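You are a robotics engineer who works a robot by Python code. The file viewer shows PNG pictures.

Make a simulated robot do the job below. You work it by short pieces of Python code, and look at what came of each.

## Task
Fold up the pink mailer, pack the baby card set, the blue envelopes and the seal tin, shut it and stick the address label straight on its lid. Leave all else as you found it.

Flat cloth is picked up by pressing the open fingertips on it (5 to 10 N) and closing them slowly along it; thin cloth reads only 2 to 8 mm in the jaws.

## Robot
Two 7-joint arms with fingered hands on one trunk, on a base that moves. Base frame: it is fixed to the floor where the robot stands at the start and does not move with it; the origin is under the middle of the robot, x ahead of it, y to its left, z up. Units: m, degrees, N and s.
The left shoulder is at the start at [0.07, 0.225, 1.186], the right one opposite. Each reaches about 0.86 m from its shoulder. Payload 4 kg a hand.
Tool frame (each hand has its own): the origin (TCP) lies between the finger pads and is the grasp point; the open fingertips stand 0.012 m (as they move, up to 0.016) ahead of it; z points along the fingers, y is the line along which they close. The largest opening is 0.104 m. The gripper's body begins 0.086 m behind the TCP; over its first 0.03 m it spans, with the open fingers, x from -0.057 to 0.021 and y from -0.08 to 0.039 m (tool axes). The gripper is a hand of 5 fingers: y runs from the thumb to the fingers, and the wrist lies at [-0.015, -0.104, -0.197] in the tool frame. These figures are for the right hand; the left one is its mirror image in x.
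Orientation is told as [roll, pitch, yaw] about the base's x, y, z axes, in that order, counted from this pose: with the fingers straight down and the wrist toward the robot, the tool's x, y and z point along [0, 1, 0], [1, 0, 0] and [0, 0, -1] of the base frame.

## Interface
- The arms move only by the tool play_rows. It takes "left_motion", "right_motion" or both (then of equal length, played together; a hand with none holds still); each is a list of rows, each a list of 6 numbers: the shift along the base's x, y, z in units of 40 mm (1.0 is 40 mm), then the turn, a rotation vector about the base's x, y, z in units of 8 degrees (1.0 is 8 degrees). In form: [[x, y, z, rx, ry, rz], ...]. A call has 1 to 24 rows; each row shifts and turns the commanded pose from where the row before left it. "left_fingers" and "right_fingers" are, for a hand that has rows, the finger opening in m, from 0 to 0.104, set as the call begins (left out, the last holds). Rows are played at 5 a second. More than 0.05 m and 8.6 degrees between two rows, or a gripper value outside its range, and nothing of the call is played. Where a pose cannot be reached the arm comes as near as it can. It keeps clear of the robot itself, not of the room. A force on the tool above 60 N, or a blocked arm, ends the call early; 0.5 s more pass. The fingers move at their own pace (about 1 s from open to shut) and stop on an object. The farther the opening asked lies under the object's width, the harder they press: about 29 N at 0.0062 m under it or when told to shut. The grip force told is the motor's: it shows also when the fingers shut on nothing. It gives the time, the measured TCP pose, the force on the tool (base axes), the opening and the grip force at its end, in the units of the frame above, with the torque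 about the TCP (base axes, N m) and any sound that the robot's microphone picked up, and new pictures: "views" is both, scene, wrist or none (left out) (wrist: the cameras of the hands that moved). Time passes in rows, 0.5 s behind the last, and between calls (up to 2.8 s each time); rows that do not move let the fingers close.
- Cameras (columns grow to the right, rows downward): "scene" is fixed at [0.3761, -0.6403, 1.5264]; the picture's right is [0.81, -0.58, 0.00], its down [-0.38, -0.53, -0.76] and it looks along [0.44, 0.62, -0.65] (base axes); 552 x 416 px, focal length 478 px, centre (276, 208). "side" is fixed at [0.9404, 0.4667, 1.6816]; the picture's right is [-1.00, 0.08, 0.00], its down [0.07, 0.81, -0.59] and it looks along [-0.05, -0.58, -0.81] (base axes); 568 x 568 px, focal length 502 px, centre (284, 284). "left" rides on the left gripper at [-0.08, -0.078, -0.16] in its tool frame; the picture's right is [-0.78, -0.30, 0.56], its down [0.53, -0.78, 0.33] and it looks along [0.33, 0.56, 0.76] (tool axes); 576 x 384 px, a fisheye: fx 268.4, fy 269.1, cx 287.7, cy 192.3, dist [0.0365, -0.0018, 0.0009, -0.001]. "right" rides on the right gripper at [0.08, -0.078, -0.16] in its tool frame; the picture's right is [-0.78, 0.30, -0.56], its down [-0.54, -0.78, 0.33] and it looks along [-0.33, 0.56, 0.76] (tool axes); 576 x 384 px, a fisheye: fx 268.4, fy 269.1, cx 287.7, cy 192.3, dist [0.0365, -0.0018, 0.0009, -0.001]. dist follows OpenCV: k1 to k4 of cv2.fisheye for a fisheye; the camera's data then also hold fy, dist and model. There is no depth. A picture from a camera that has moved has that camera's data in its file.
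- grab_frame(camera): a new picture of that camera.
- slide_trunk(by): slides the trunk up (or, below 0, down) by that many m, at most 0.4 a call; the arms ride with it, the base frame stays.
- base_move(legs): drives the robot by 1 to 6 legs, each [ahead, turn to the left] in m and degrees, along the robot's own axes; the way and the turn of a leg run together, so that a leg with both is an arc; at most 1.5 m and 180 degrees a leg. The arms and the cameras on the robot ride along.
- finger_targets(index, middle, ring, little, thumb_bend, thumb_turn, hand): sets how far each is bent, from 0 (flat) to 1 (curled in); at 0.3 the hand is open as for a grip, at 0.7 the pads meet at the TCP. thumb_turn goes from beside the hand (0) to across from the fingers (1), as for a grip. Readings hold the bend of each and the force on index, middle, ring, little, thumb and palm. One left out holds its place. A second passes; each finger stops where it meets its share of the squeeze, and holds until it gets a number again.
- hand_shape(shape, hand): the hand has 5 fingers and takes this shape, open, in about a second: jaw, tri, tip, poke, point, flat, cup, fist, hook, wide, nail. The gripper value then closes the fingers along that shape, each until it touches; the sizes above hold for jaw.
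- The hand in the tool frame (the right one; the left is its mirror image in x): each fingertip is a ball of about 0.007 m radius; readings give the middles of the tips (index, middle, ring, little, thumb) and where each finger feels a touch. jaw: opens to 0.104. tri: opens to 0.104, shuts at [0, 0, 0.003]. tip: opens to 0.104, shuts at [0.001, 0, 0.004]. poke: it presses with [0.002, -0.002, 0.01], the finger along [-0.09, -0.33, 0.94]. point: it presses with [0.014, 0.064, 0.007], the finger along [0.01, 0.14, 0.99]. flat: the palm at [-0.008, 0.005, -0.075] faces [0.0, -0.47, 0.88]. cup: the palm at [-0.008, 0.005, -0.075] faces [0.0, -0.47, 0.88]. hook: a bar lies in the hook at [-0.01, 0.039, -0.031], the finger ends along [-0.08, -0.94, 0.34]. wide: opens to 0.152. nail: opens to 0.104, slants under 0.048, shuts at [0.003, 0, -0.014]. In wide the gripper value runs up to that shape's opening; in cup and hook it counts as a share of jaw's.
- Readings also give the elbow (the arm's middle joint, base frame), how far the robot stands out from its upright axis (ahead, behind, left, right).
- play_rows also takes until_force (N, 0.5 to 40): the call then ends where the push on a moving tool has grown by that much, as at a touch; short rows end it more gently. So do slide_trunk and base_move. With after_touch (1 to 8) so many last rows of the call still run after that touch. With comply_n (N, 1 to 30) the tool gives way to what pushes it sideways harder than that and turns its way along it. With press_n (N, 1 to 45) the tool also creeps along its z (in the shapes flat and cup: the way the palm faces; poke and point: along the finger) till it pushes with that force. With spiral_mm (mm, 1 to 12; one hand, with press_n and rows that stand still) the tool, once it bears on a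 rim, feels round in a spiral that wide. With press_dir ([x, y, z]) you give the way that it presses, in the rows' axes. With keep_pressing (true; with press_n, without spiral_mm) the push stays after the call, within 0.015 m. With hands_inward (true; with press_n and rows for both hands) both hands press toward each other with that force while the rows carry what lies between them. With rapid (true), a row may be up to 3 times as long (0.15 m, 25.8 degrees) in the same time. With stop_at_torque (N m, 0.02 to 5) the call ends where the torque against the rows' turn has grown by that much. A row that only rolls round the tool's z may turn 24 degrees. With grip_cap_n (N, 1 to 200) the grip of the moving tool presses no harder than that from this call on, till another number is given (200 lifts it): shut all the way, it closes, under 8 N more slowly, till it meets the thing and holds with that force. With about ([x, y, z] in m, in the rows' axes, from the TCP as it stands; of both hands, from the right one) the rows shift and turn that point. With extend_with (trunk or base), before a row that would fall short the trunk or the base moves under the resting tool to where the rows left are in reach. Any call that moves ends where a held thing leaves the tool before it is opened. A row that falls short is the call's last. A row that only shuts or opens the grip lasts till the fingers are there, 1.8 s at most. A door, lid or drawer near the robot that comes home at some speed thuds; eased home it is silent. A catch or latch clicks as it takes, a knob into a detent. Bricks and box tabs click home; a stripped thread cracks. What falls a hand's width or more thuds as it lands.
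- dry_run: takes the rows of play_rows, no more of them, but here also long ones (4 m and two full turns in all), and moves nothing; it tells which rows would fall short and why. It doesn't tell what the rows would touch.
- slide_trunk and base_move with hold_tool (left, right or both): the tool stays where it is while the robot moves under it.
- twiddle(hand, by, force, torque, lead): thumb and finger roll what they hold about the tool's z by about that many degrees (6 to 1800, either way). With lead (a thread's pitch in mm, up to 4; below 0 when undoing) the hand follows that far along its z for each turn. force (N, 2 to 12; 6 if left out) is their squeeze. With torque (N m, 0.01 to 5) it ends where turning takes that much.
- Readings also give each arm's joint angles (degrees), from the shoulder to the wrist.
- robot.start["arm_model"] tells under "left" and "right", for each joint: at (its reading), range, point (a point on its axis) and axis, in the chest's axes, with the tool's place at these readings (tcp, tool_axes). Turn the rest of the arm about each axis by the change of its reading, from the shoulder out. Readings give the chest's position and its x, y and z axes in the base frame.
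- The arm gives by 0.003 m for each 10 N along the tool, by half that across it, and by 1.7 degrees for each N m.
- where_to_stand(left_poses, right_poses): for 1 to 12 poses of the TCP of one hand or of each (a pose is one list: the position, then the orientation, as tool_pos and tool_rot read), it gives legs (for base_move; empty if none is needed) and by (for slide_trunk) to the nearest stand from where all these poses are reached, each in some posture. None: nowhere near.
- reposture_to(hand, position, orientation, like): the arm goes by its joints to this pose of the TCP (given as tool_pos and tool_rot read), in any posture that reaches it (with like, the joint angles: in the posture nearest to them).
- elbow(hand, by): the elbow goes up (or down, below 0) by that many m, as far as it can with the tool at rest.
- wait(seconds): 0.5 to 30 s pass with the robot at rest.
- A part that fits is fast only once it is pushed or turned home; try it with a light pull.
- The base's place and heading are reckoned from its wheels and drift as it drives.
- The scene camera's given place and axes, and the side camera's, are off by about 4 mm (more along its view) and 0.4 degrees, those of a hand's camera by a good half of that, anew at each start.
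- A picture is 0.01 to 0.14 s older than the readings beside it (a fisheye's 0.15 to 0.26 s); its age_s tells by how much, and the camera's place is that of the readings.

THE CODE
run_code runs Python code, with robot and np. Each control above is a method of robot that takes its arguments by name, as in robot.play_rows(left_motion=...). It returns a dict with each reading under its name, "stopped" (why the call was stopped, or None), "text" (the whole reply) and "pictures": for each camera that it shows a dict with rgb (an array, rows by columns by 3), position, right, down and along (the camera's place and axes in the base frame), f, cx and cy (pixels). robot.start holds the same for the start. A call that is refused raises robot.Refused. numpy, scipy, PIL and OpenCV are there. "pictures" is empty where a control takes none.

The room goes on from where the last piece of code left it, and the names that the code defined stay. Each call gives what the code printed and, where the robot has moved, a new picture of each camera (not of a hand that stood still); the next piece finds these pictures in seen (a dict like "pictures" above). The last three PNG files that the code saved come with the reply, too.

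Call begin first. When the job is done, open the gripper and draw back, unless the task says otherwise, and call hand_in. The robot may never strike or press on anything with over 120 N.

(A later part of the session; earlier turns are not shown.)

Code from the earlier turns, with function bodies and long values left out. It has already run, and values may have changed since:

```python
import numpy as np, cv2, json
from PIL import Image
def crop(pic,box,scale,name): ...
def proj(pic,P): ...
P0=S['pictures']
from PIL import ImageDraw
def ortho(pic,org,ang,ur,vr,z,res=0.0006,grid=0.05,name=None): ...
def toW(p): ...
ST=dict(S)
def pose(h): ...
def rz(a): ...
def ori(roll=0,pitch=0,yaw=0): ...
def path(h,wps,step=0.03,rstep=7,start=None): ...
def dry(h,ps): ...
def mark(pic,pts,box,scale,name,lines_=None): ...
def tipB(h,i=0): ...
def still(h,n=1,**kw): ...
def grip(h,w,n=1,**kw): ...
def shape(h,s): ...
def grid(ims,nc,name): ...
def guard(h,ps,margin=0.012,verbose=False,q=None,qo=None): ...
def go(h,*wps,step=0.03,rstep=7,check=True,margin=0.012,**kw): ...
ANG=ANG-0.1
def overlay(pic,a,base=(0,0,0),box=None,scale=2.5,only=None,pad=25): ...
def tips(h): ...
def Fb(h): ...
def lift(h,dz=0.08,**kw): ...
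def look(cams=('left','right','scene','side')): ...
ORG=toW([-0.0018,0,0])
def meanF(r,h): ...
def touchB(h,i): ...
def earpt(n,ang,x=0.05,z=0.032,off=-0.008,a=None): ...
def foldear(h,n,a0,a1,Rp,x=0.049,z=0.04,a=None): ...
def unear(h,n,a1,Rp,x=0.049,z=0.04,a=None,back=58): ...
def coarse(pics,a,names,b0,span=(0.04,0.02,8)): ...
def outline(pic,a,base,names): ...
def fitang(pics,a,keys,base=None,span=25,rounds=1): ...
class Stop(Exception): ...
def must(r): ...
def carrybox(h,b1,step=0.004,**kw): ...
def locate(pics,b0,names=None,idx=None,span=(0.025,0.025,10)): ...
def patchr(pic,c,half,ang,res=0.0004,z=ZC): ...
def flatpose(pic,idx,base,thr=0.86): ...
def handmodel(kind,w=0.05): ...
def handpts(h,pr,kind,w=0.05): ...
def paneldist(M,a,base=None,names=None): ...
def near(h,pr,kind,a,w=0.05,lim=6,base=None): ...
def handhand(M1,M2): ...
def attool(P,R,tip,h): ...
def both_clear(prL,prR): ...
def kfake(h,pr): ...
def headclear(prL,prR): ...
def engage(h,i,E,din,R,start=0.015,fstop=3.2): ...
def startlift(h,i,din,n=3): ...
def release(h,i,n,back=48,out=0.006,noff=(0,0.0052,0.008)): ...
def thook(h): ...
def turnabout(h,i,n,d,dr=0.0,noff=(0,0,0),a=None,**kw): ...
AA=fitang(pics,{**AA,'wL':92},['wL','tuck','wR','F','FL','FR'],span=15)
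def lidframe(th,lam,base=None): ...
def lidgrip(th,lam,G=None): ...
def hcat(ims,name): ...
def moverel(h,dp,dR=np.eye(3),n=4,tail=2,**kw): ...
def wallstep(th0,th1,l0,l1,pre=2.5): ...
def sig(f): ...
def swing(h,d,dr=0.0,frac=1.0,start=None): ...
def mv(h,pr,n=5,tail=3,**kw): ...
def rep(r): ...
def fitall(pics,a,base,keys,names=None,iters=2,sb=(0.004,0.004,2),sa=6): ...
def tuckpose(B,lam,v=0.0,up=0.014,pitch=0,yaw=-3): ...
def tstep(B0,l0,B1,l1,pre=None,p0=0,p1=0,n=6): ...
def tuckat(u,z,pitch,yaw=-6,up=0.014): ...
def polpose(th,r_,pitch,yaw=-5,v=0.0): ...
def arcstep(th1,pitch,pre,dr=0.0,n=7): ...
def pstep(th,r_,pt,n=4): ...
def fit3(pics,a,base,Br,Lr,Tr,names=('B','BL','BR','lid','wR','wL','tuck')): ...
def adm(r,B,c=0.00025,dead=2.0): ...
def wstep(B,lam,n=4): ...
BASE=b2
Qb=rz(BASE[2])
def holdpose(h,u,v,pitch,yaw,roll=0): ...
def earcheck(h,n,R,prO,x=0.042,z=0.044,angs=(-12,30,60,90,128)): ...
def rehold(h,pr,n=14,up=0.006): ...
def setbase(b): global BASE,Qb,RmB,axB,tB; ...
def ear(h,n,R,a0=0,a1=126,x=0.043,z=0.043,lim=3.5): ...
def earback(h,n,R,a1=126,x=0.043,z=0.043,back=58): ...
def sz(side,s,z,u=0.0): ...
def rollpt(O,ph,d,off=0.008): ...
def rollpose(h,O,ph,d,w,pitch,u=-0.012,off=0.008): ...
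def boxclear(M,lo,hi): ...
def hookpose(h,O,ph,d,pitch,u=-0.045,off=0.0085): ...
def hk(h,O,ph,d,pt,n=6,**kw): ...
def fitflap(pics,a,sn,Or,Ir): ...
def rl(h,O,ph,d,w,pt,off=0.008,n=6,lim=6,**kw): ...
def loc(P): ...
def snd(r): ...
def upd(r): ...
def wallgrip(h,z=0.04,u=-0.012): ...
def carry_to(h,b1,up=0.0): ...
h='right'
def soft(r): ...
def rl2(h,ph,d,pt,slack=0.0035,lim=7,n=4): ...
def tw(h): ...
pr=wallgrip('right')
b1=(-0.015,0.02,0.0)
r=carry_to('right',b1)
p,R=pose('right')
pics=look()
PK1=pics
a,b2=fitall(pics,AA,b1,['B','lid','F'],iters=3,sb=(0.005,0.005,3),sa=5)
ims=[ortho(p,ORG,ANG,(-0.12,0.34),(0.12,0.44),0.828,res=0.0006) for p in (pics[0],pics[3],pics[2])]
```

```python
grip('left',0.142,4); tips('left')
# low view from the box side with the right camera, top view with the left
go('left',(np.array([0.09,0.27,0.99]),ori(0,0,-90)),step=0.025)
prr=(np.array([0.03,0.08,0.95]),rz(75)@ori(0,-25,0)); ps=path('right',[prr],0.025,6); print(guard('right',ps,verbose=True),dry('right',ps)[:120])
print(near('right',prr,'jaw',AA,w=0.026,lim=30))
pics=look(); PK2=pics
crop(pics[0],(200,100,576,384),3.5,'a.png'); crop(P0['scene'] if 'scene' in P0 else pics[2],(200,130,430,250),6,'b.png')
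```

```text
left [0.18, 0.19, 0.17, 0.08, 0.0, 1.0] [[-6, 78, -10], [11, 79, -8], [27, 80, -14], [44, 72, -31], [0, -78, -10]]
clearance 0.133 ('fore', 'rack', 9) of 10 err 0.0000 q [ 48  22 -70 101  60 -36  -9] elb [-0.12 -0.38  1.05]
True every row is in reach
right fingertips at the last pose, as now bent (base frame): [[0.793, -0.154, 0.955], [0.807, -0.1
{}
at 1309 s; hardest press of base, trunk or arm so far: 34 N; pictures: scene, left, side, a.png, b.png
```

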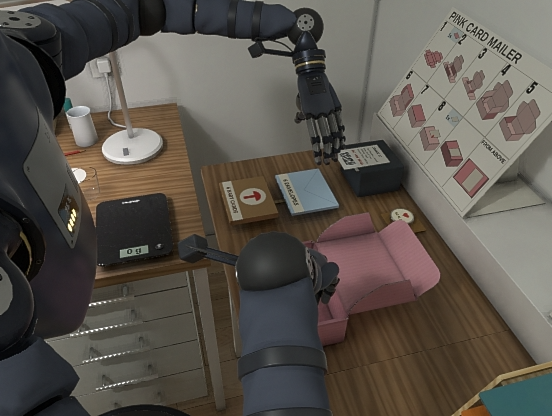

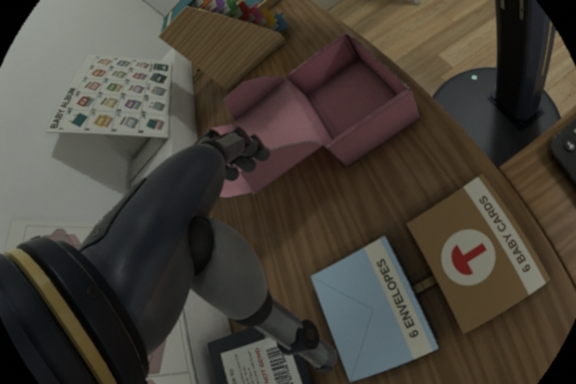

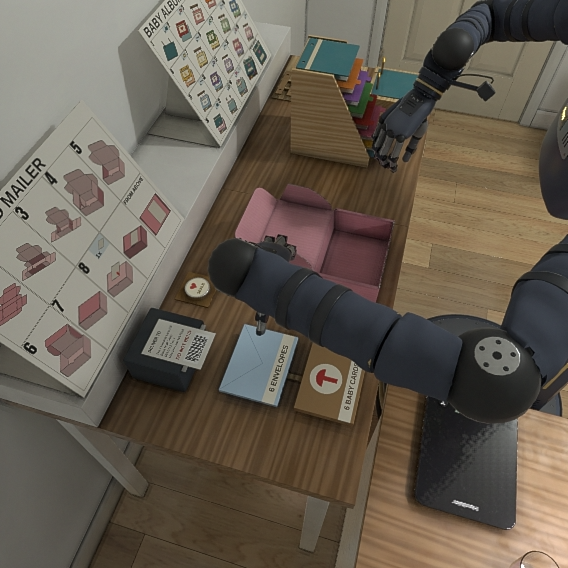

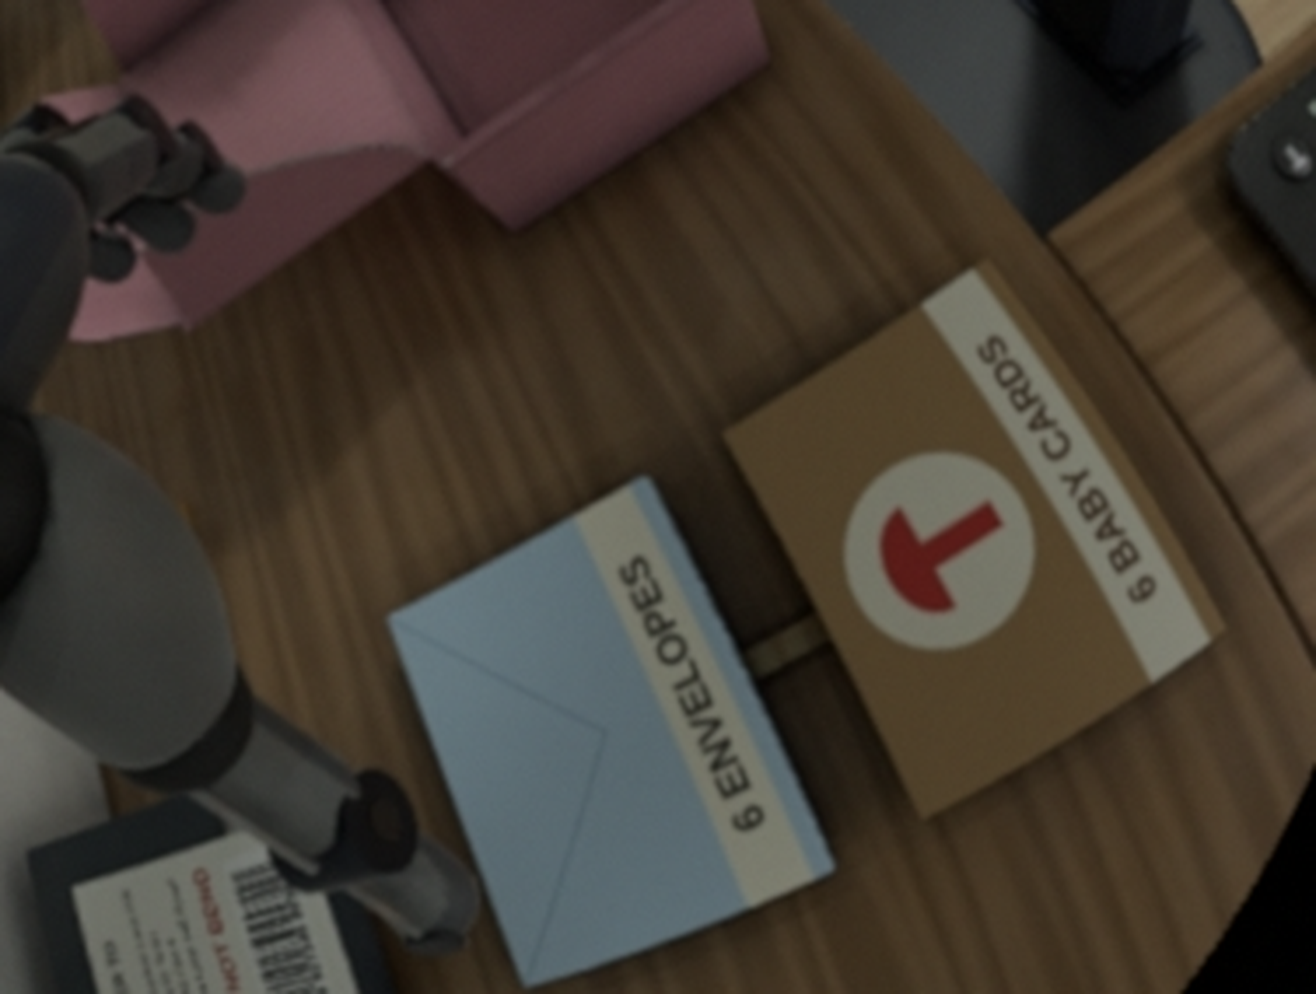

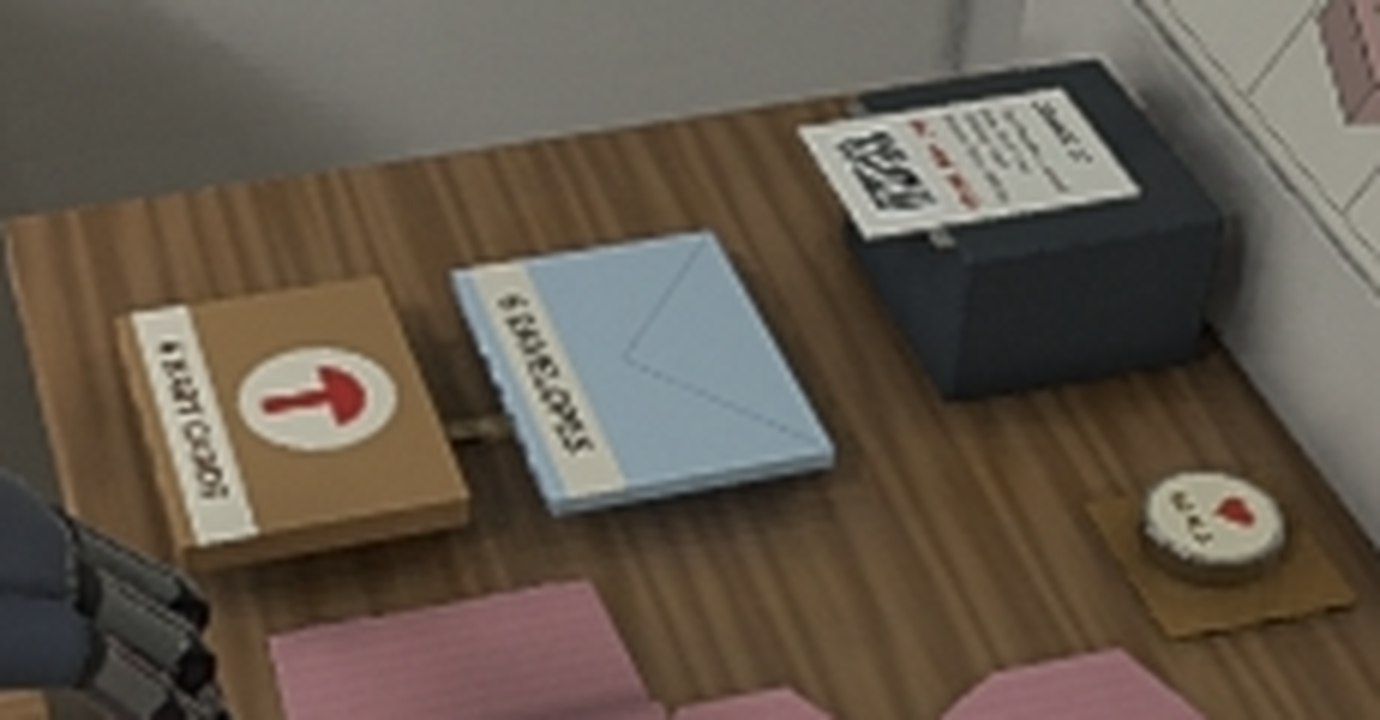

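```python
def oarr(pic,c,half,z,res=0.0005):
    return np.asarray(ortho(pic,ORG,ANG,(c[0]-half[0],c[0]+half[0]),(c[1]-half[1],c[1]+half[1]),z,res=res,grid=0).convert('L')).astype(np.float32)
def shift(pa,pb,c,half,z,m=0.012,res=0.0005):
    A=oarr(pa,c,half,z,res); B_=oarr(pb,c,(half[0]+m,half[1]+m),z,res); M=cv2.matchTemplate(B_,A,cv2.TM_CCOEFF_NORMED); i,j=np.unravel_index(M.argmax(),M.shape); k=round(m/res)
    return np.array([-(i-k),-(j-k)])*res,M.max()
go('left',(np.array([0.03,0.2,1.0]),ori(0,0,-90)),step=0.025)
pics=look(); PK3=pics
for nm,c,hf,zs in(('cards',(-0.035,0.32),(0.045,0.04),(0.826,0.83,0.834)),('env',(0.078,0.32),(0.024,0.055),(0.820,0.824,0.828))):
    for z in zs: print(nm,z,[(n,np.round(s*1000,1).tolist(),round(float(q),2)) for n,p in(('L1',PK1[0]),('L3',PK3[0]),('R',PK3[1]),('scene',PK3[2]),('side',PK3[3])) for s,q in[shift(PK2[0],p,c,hf,z)]])
```

```text
cards 0.826 [('L1', [1.0, 1.0], 0.99), ('L3', [1.0, 1.5], 0.99), ('R', [6.0, 8.0], 0.96), ('scene', [5.5, 7.0], 0.96), ('side', [4.5, -3.0], 0.97)]
cards 0.83 [('L1', [0.0, 1.5], 1.0), ('L3', [0.5, 1.0], 0.99), ('R', [4.0, 2.0], 0.96), ('scene', [4.0, 1.5], 0.97), ('side', [3.5, -1.5], 0.98)]
cards 0.834 [('L1', [-1.0, 2.0], 0.99), ('L3', [-0.5, 0.0], 0.99), ('R', [1.5, -4.5], 0.96), ('scene', [2.5, -3.5], 0.97), ('side', [3.0, 0.0], 0.98)]
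env 0.82 [('L1', [1.5, 1.0], 0.34), ('L3', [1.5, 2.0], 0.14), ('R', [6.0, 8.0], 0.83), ('scene', [4.0, 7.0], 0.57), ('side', [3.0, -3.0], 0.89)]
env 0.824 [('L1', [0.0, 1.5], 0.34), ('L3', [1.0, 1.0], 0.14), ('R', [4.0, 2.0], 0.83), ('scene', [3.5, 2.0], 0.57), ('side', [3.5, -1.0], 0.91)]
env 0.828 [('L1', [-1.0, 2.0], 0.35), ('L3', [0.5, 0.0], 0.15), ('R', [1.5, -4.0], 0.83), ('scene', [3.0, -3.0], 0.56), ('side', [3.5, 0.5], 0.92)]
at 1311 s; hardest press of base, trunk or arm so far: 34 N; pictures: scene, left, side
```

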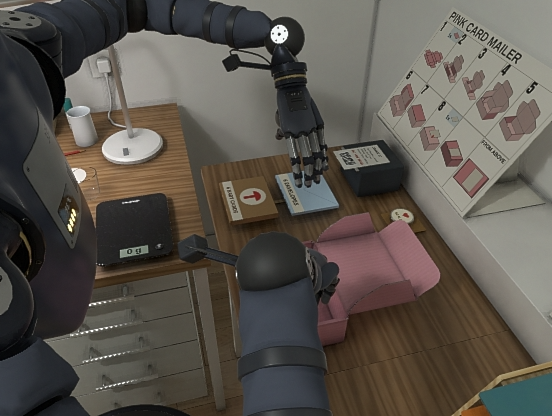

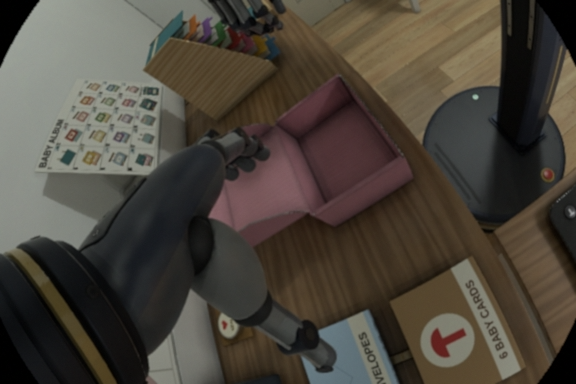

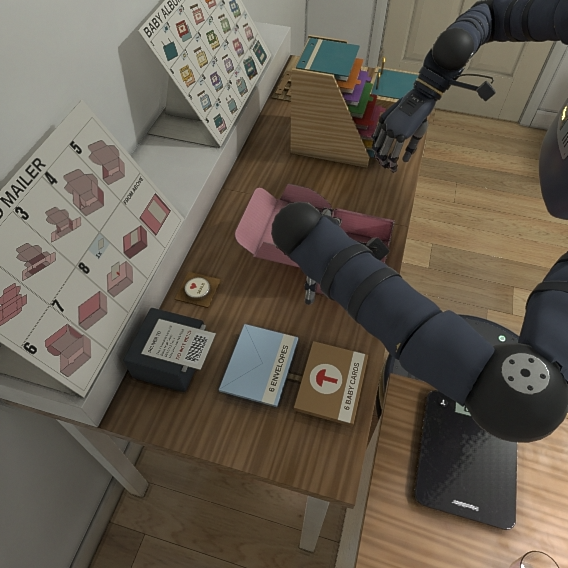

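```python
ims=[ortho(PK2[0],ORG,ANG,(-0.1,0.04),(0.23,0.41),0.8315,res=0.0003,grid=0.01),ortho(PK2[0],ORG,ANG,(0.035,0.175),(0.23,0.41),0.8255,res=0.0003,grid=0.01)]
hcat(ims,'a.png')
def vplane(pic,v,ur,zr,res=0.0002):
    uu,zz=np.meshgrid(np.arange(ur[0],ur[1],res),np.arange(zr[1],zr[0],-res)); P=toW(np.stack([uu,uu*0+v,zz],-1)); uv=proj(pic,P).astype(np.float32)
    im=Image.fromarray(cv2.remap(pic['rgb'],uv[...,0],uv[...,1],cv2.INTER_CUBIC)); d=ImageDraw.Draw(im,'RGBA')
    for z in np.arange(np.ceil(zr[0]/0.01)*0.01,zr[1],0.01): y=(zr[1]-z)/res; d.line([(0,y),(im.width,y)],fill=(255,255,0,70)); d.text((2,y),'%.2f'%z,fill=(255,255,0,255))
    return im
grid([vplane(PK3[1],0.2485,(-0.1,0.18),(0.795,0.85)),vplane(PK3[2],0.2485,(-0.1,0.18),(0.795,0.85))],1,'b.png')
hcat([mark(PK3[0],[tipB('left',i) for i in range(5)],(170,100,400,384),3,None)],'c.png')
```

```text
at 1311 s; hardest press of base, trunk or arm so far: 34 N; pictures: a.png, b.png, c.png
```

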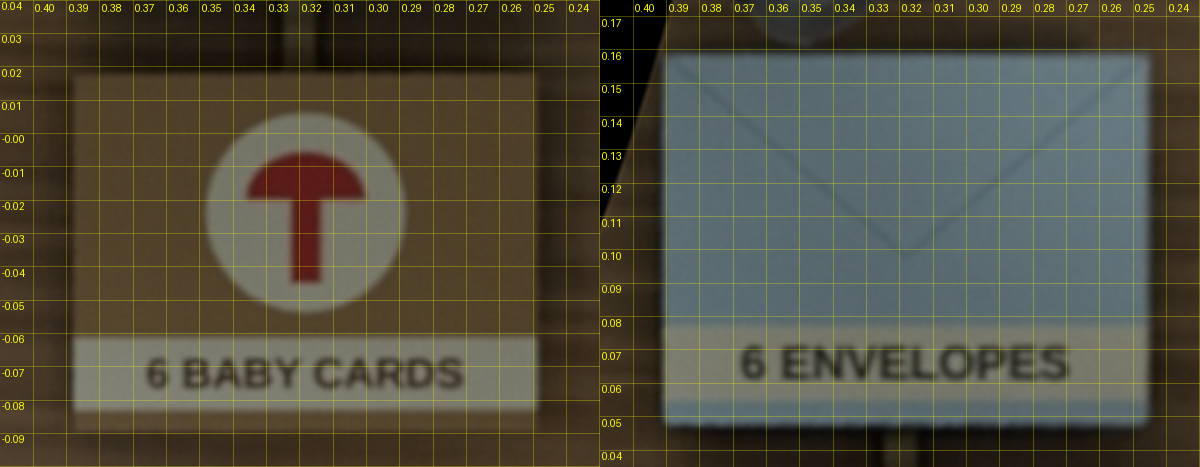

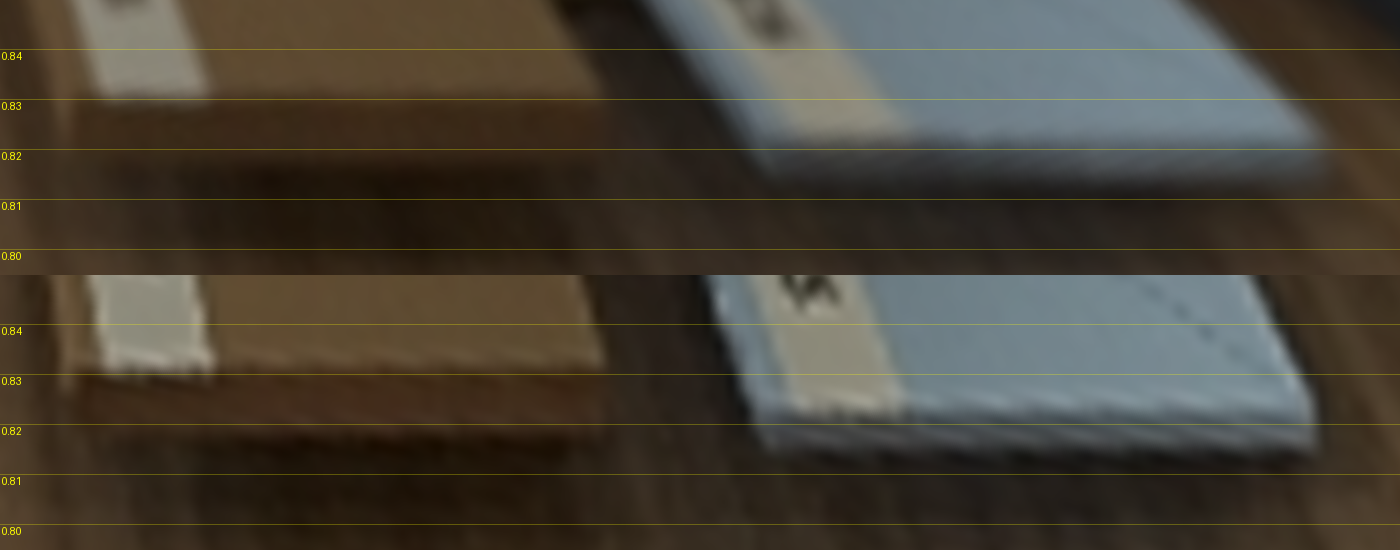

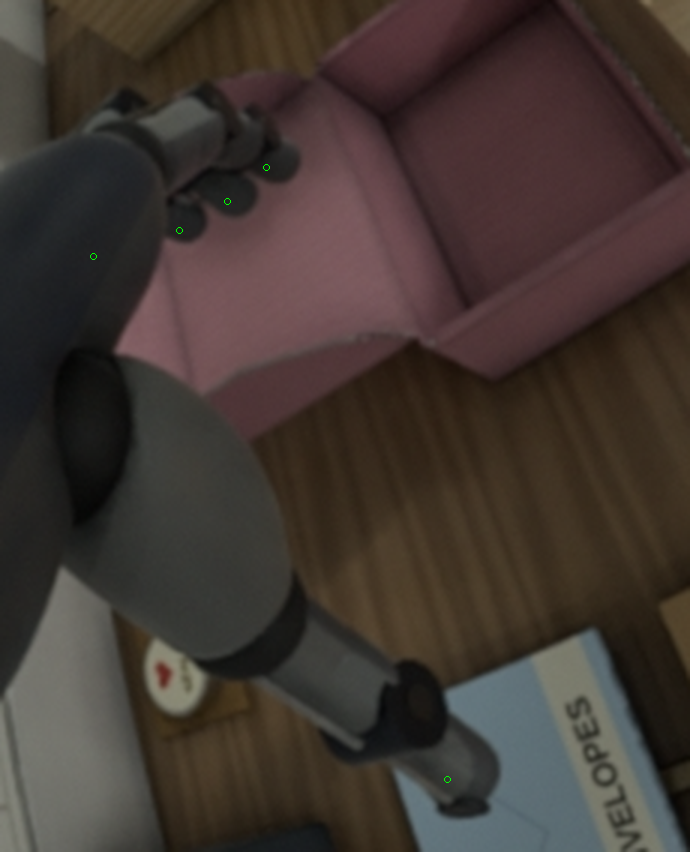

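```python
h='left'; grip(h,0.152,3,grip_cap_n=10); Rg=ori(0,0,-90)
Pc=np.array([-0.035,0.3183,0.8175])
go(h,(Pc+[0,0,0.06],Rg),step=0.02); must(go(h,(Pc,Rg),step=0.006,until_force=2.5))
pics=look(); print([np.round(tipB(h,i),4) for i in (0,1,2,4)],ST['left_finger forces'])
crop(pics[1],(150,0,330,100),6,'a.png'); crop(pics[2],(200,150,320,240),7,'b.png')
```

```text
[array([-0.0393,  0.2345,  0.8329]), array([-0.0225,  0.2331,  0.832 ]), array([-0.0059,  0.2345,  0.8363]), array([-0.0336,  0.4009,  0.8346])] [0.0, 0.0, 0.1, 0.1, 0.6, 0.0]
at 1318 s; hardest press of base, trunk or arm so far: 34 N; pictures: scene, left, side, a.png, b.png
```

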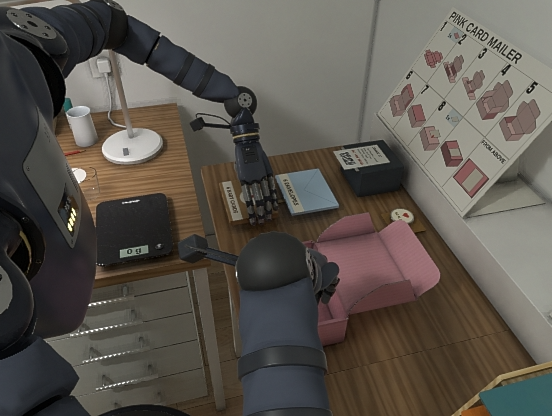

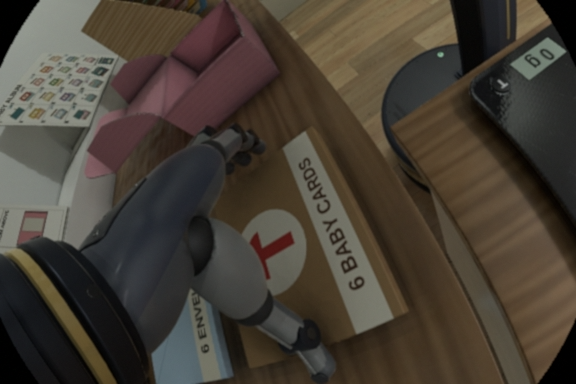

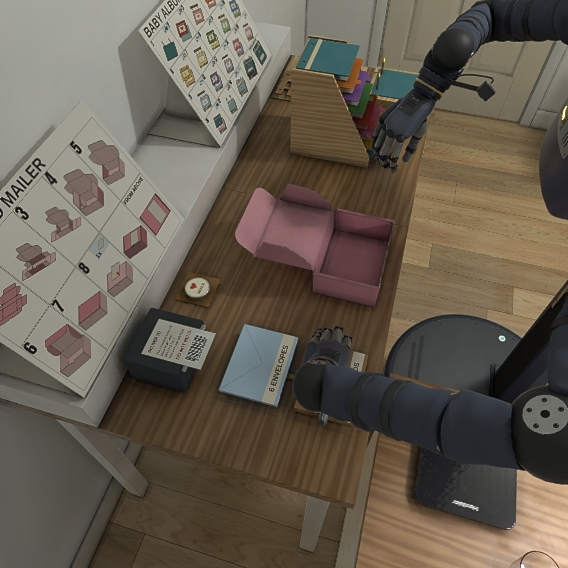

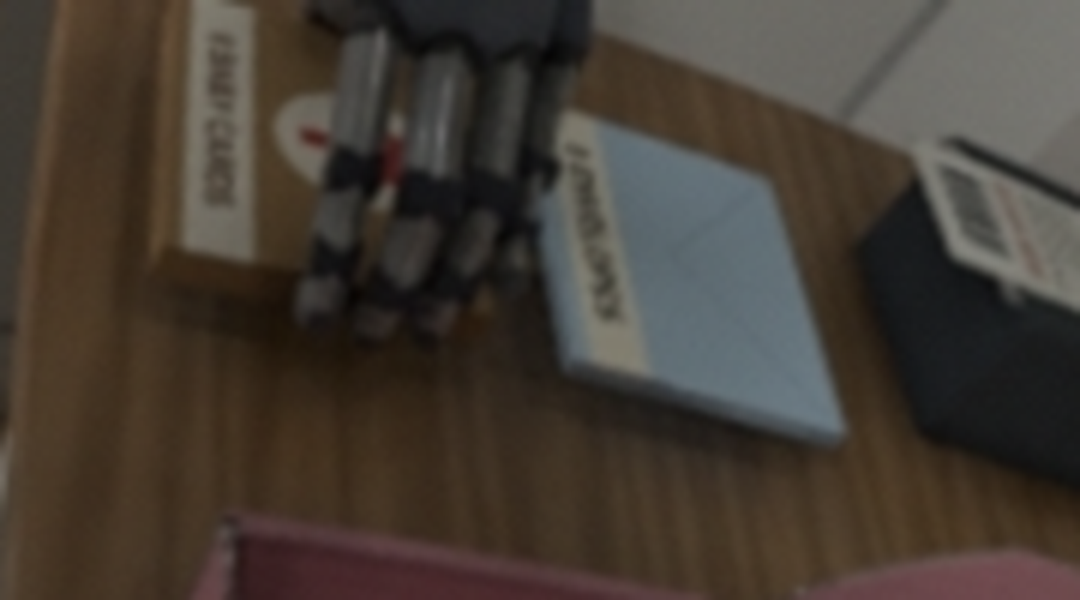

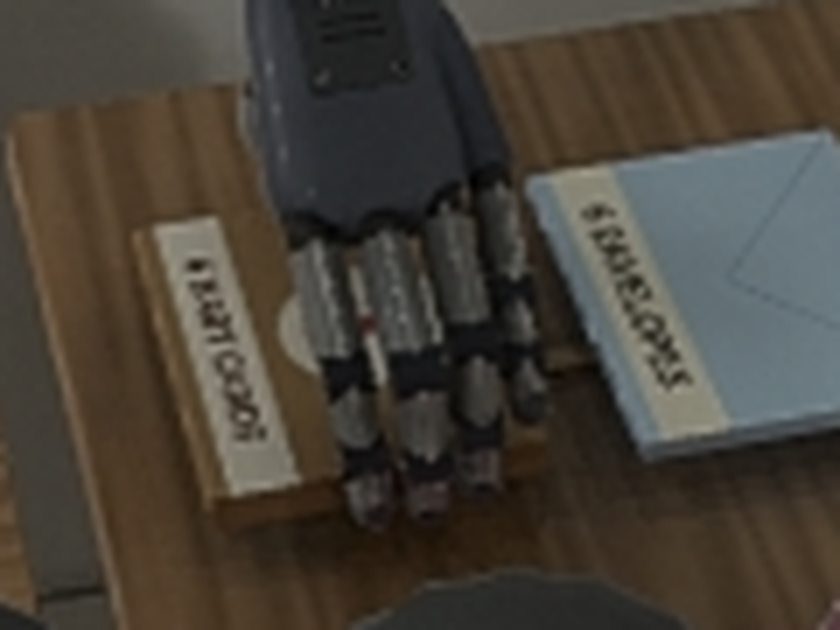

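```python
r=still(h,3); print(ST['left_finger forces'],r.get('left_touch'),touchB(h,4))
r=grip(h,0.13,8,grip_cap_n=10); print(ST['left_finger forces'],np.round(meanF(r,h),1),ST['left_gripper_width'])
print([np.round(tipB(h,i),4) for i in (0,1,2,4)]); print([None if touchB(h,i) is None else np.round(touchB(h,i),4) for i in (0,1,2,4)])
pics=look(); crop(pics[1],(150,0,330,100),6,'a.png'); crop(pics[0],(200,100,440,384),3.5,'b.png')
```

```text
[0.0, 0.0, 0.0, 0.1, 0.5, 0.0] [None, None, None, None, [0.0001, -0.074, -0.0134]] [-0.03358727  0.39143223  0.8322712 ]
[1.9, 0.9, 1.1, 0.0, 3.7, 0.0] [ 0.1 -0.3  1.8] 0.14
[array([-0.0387,  0.2456,  0.8265]), array([-0.0215,  0.2451,  0.8249]), array([-0.006 ,  0.2459,  0.8275]), array([-0.0333,  0.4004,  0.8334])]
[array([-0.0386,  0.2522,  0.8321]), array([-0.0219,  0.2526,  0.8244]), array([-0.0052,  0.2514,  0.8308]), array([-0.0329,  0.3923,  0.8315])]
at 1322 s; hardest press of base, trunk or arm so far: 34 N; pictures: scene, left, side, a.png, b.png
```

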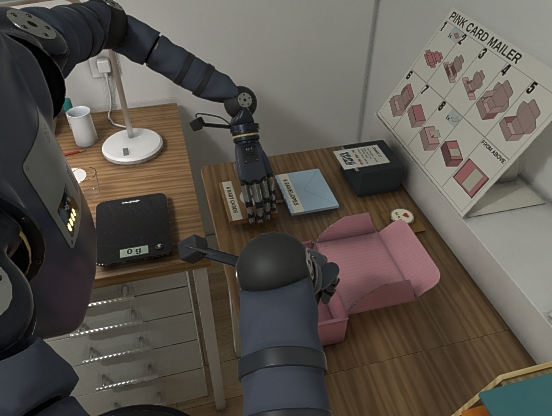

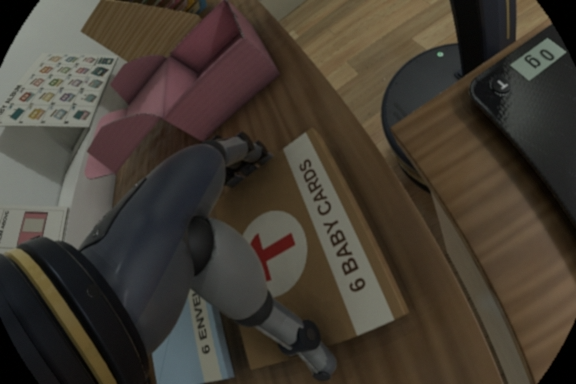

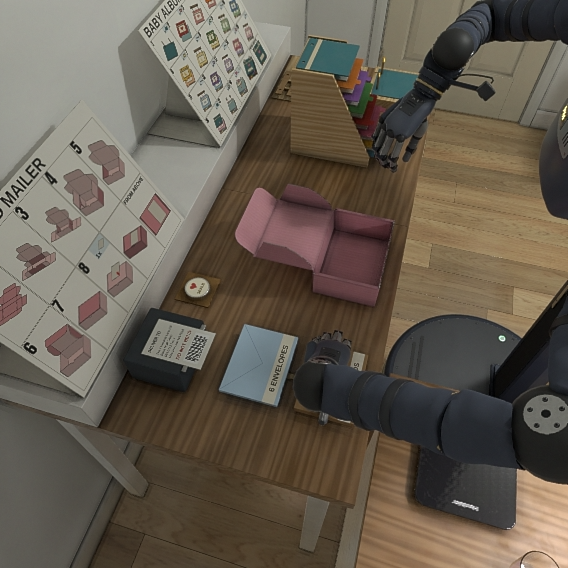

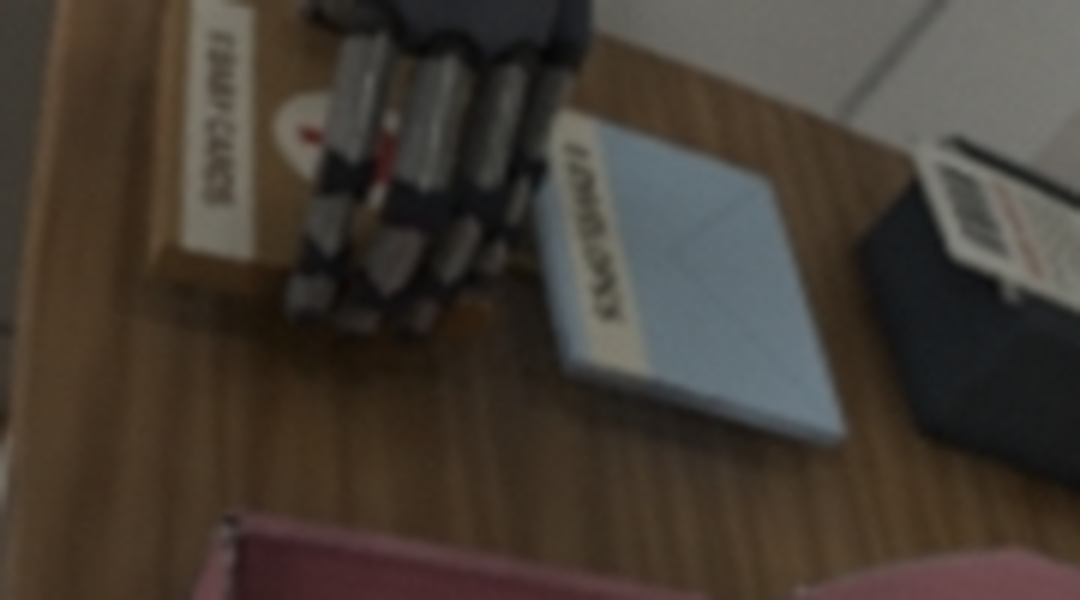

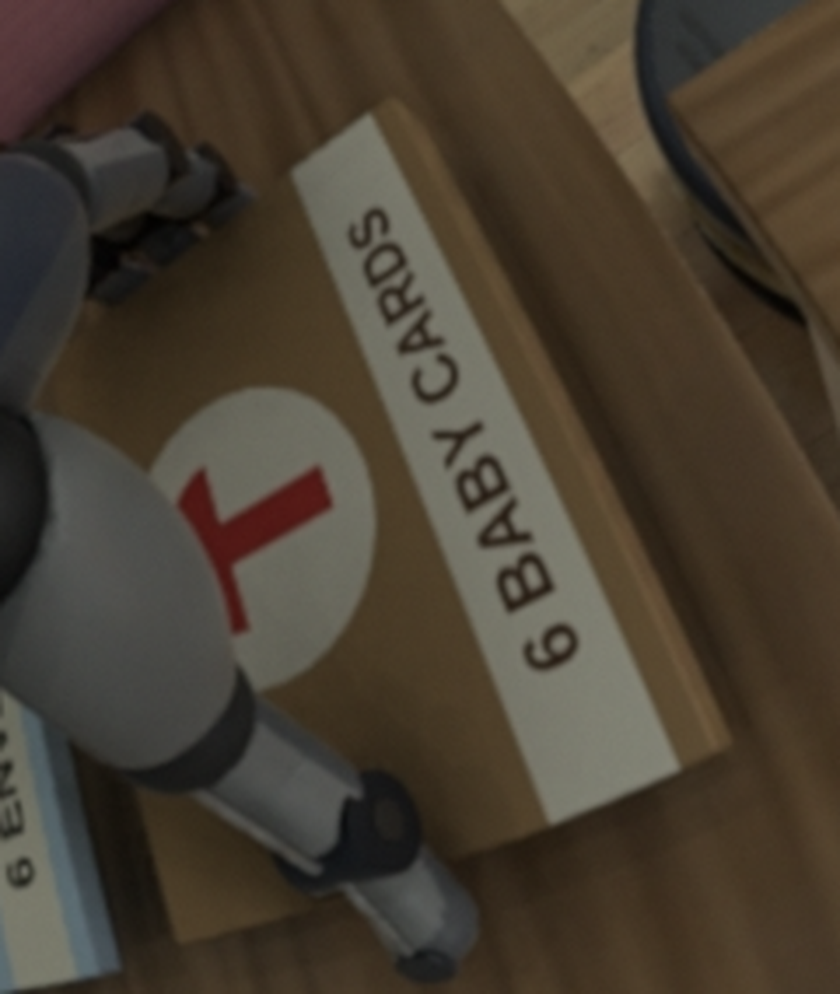

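```python
grip(h,0.152,5); Rg=rz(-90)@ori(0,-1.5,0); Pc=np.array([-0.035,0.3235,0.8152])
soft(mv(h,(Pc+[0,0,0.003],Rg),n=2,tail=1)); r=soft(mv(h,(Pc,Rg),n=2)); print(ST['left_finger forces'])
def tprint(h):
    print('ff',ST[h+'_finger forces'],'w',ST[h+'_gripper_width'],'tips',[np.round(tipB(h,i),4).tolist() for i in (0,1,2,4)]); print('touch',[None if touchB(h,i) is None else np.round(touchB(h,i),4).tolist() for i in (0,1,2,4)])
r=grip(h,0.12,10,grip_cap_n=14); tprint(h); print(np.round(meanF(r,h),1))
```

```text
[0.1, 0.1, 0.0, 0.1, 0.3, 0.0]
ff [4.0, 2.2, 0.3, 0.1, 5.7, 0.0] w 0.1392 tips [[-0.0408, 0.2475, 0.8305], [-0.024, 0.2461, 0.8292], [-0.0073, 0.2449, 0.8335], [-0.0349, 0.4028, 0.8281]]
touch [[-0.0409, 0.2515, 0.8316], [-0.0239, 0.2514, 0.8289], [-0.0063, 0.2518, 0.8317], [-0.034, 0.3917, 0.8324]]
[-0.4 -0.5  4.1]
at 1328 s; hardest press of base, trunk or arm so far: 34 N; pictures: scene, left, side
```

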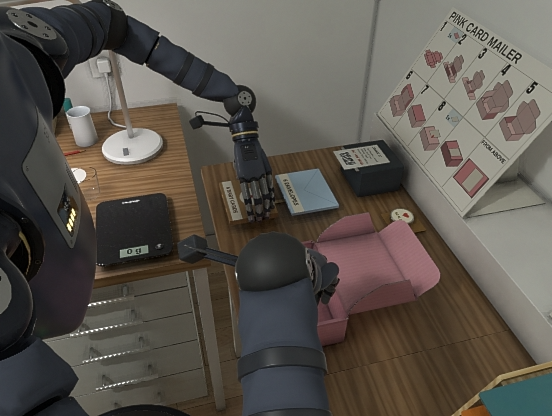

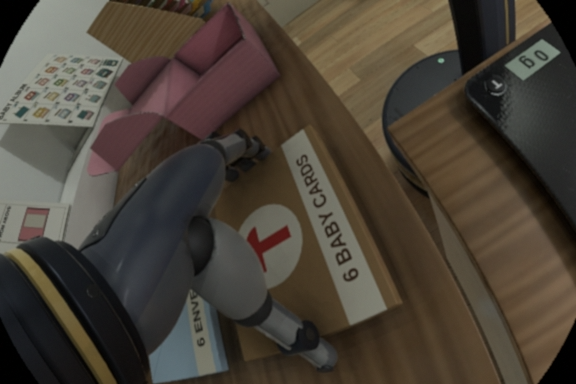

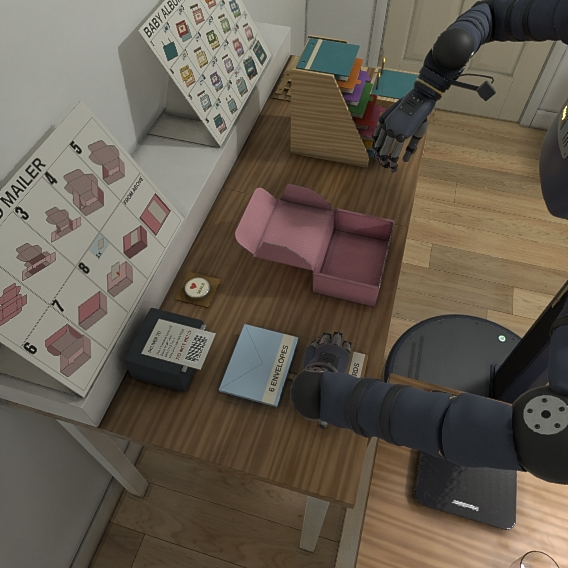

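```python
r=grip(h,0.12,4,grip_cap_n=20); tprint(h); print(np.round(meanF(r,h),1),ST['left_grip_force'])
for j in range(3):
    r=soft(moverel(h,[0,0,0.003],n=3,tail=4)); tprint(h); print(np.round(meanF(r,h),1),np.round(pose(h)[0],4))
pics=look(); crop(pics[1],(150,0,330,100),6,'a.png'); crop(pics[0],(200,100,440,384),3.5,'b.png')
```

```text
ff [3.6, 2.4, 0.2, 0.0, 4.9, 0.0] w 0.1405 tips [[-0.0409, 0.2472, 0.8305], [-0.0241, 0.2458, 0.8292], [-0.0074, 0.2445, 0.8335], [-0.0348, 0.4028, 0.829]]
touch [[-0.041, 0.2521, 0.8328], [-0.0244, 0.2515, 0.8288], None, [-0.0344, 0.3911, 0.8331]]
[-0.6 -1.2  4.6] 5.9
ff [3.5, 2.1, 0.0, 0.0, 4.6, 0.1] w 0.1415 tips [[-0.041, 0.2471, 0.8305], [-0.0241, 0.2464, 0.8283], [-0.0075, 0.2448, 0.8334], [-0.0349, 0.4031, 0.8298]]
touch [[-0.041, 0.2526, 0.8318], [-0.0241, 0.2526, 0.8287], None, [-0.0358, 0.3922, 0.831]]
[ 0.4 -0.9  1.8] [-0.0353  0.3232  0.82  ]
ff [6.7, 4.5, 0.0, 0.0, 11.1, 0.0] w 0.1361 tips [[-0.0409, 0.2492, 0.8329], [-0.0241, 0.2488, 0.8308], [-0.0074, 0.2453, 0.8368], [-0.0356, 0.4009, 0.8295]]
touch [[-0.0414, 0.2536, 0.8338], [-0.024, 0.2534, 0.8308], None, [-0.0353, 0.3935, 0.8319]]
[-0.4  0.3  1.6] [-0.0352  0.3237  0.8232]
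ff [8.7, 6.7, 2.5, 0.0, 16.9, 0.0] w 0.1315 tips [[-0.0383, 0.2511, 0.8331], [-0.0227, 0.2505, 0.8322], [-0.0046, 0.2507, 0.8362], [-0.0323, 0.3984, 0.8323]]
touch [[-0.0391, 0.2556, 0.8349], [-0.0215, 0.2555, 0.832], [-0.0047, 0.2558, 0.834], [-0.0325, 0.3965, 0.8308]]
[0.7 0.1 2.7] [-0.0329  0.3237  0.8263]
at 1335 s; hardest press of base, trunk or arm so far: 34 N; pictures: scene, left, side, a.png, b.png
```

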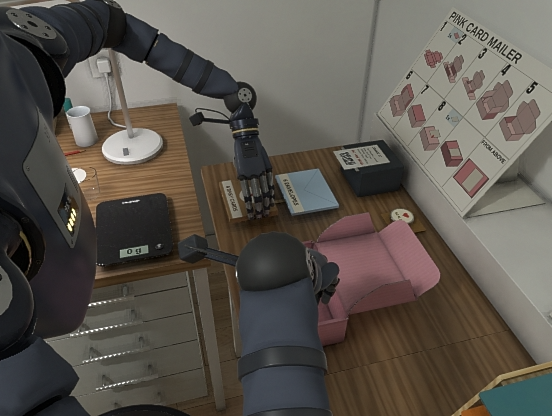

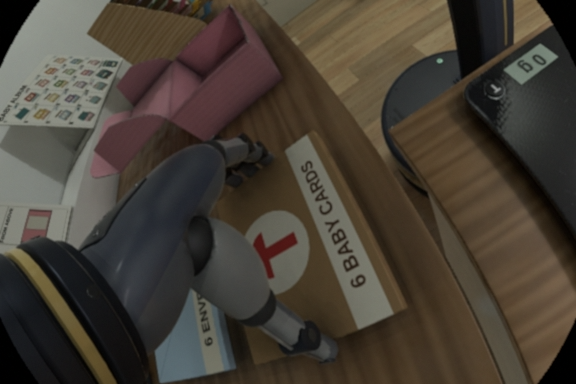

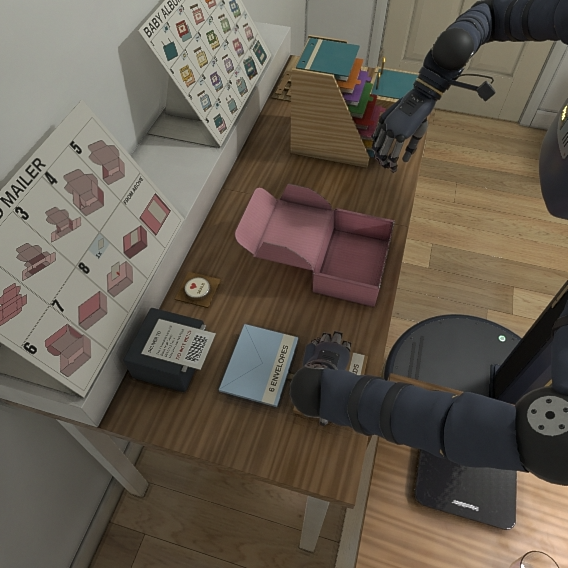

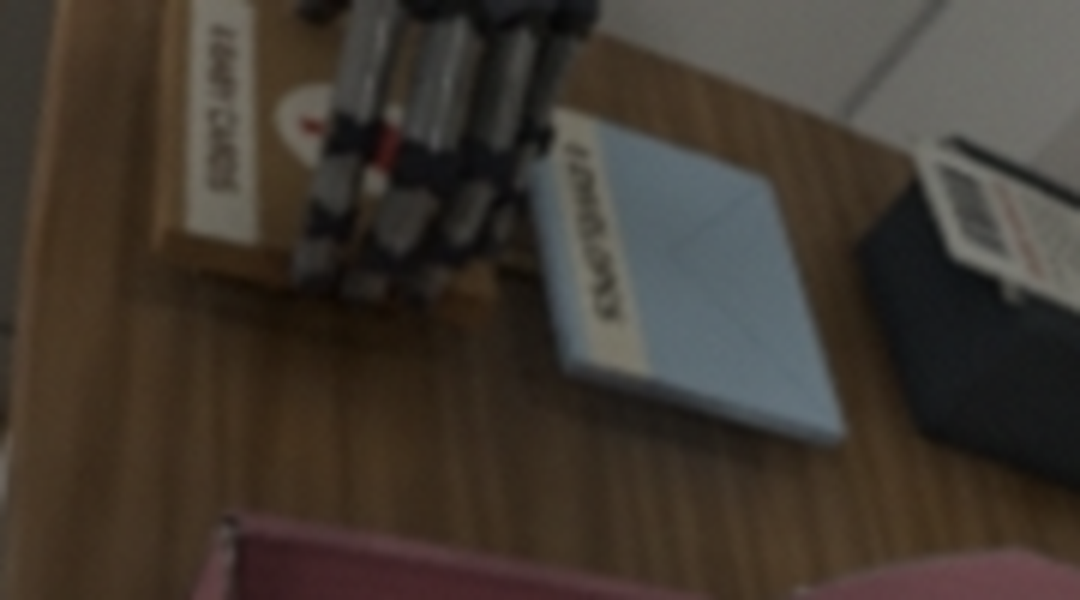

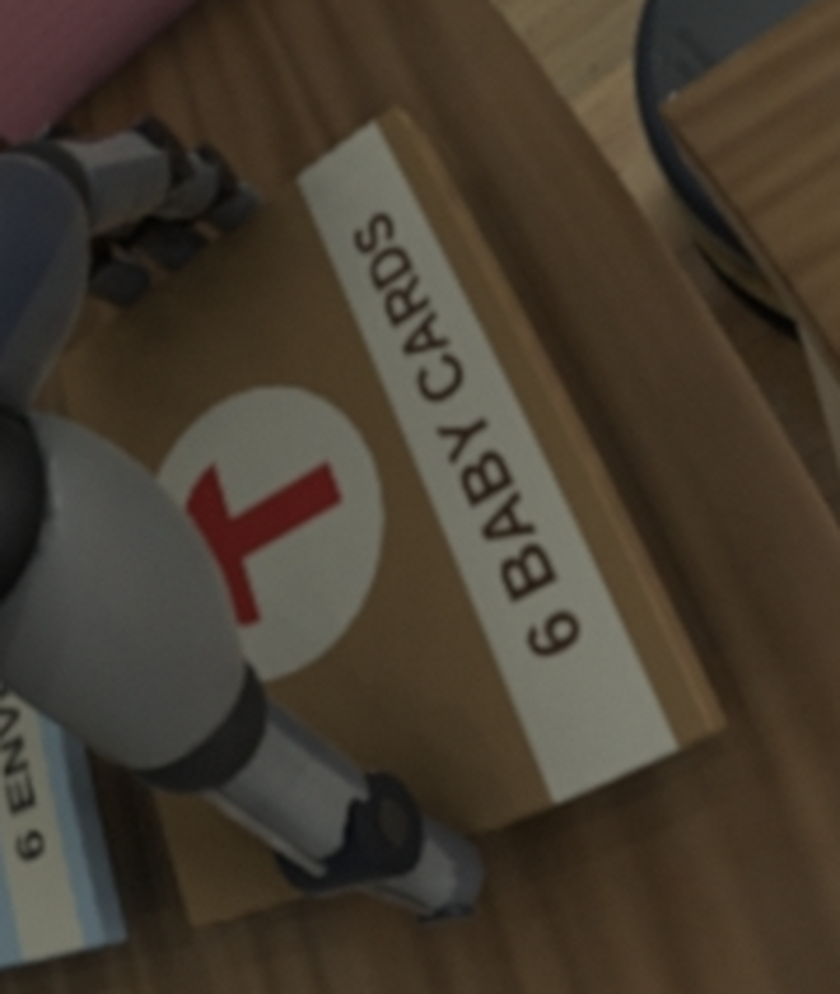

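```python
tips(h)
for j in range(3):
    r=soft(moverel(h,[0,0,0.003],n=3,tail=4)); tprint(h); print(np.round(meanF(r,h),1),np.round(pose(h)[0],4))
    if r['stopped']: break
pics=look(); crop(pics[1],(150,0,330,100),6,'a.png'); crop(pics[0],(200,100,440,384),3.5,'b.png')
```

```text
left [0.22, 0.22, 0.21, 0.2, 0.0, 1.0] [[-5, 73, -5], [10, 73, -4], [28, 73, -8], [43, 64, -24], [-1, -75, -6]]
ff [7.7, 5.9, 8.3, 0.0, 19.2, 0.0] w 0.1324 tips [[-0.0403, 0.2499, 0.8372], [-0.0245, 0.2502, 0.8342], [-0.0062, 0.2513, 0.8369], [-0.0362, 0.3982, 0.8327]]
touch [[-0.0404, 0.2557, 0.8367], [-0.0242, 0.2552, 0.8338], [-0.0073, 0.2563, 0.8361], [-0.0362, 0.3957, 0.832]]
[-0.2 -0.2  0.5] [-0.0348  0.3234  0.8281]
ff [0.9, 0.0, 0.0, 0.1, 3.4, 0.0] w 0.1171 tips [[-0.0407, 0.2601, 0.834], [-0.0237, 0.2602, 0.8332], [-0.0074, 0.2603, 0.8357], [-0.0349, 0.3874, 0.8324]]
touch [[-0.0431, 0.2727, 0.8541], None, None, [-0.0341, 0.3865, 0.8262]]
[ 0.  -2.4 12.1] [-0.0347  0.3244  0.8327]
STOPPED: stopped in row 4 (left hand): the held thing left the tool; the commanded pose is now the measured one
ff [0.0, 0.0, 0.1, 0.1, 0.6, 0.0] w 0.1208 tips [[-0.0403, 0.2588, 0.8377], [-0.0231, 0.2574, 0.8362], [-0.008, 0.2566, 0.8409], [-0.0348, 0.3927, 0.8352]]
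touch [None, None, None, [-0.0343, 0.3915, 0.8286]]
[-0.5 -0.3  0.2] [-0.0348  0.3246  0.8339]
at 1340 s; hardest press of base, trunk or arm so far: 34 N; pictures: scene, left, side, a.png, b.png
```

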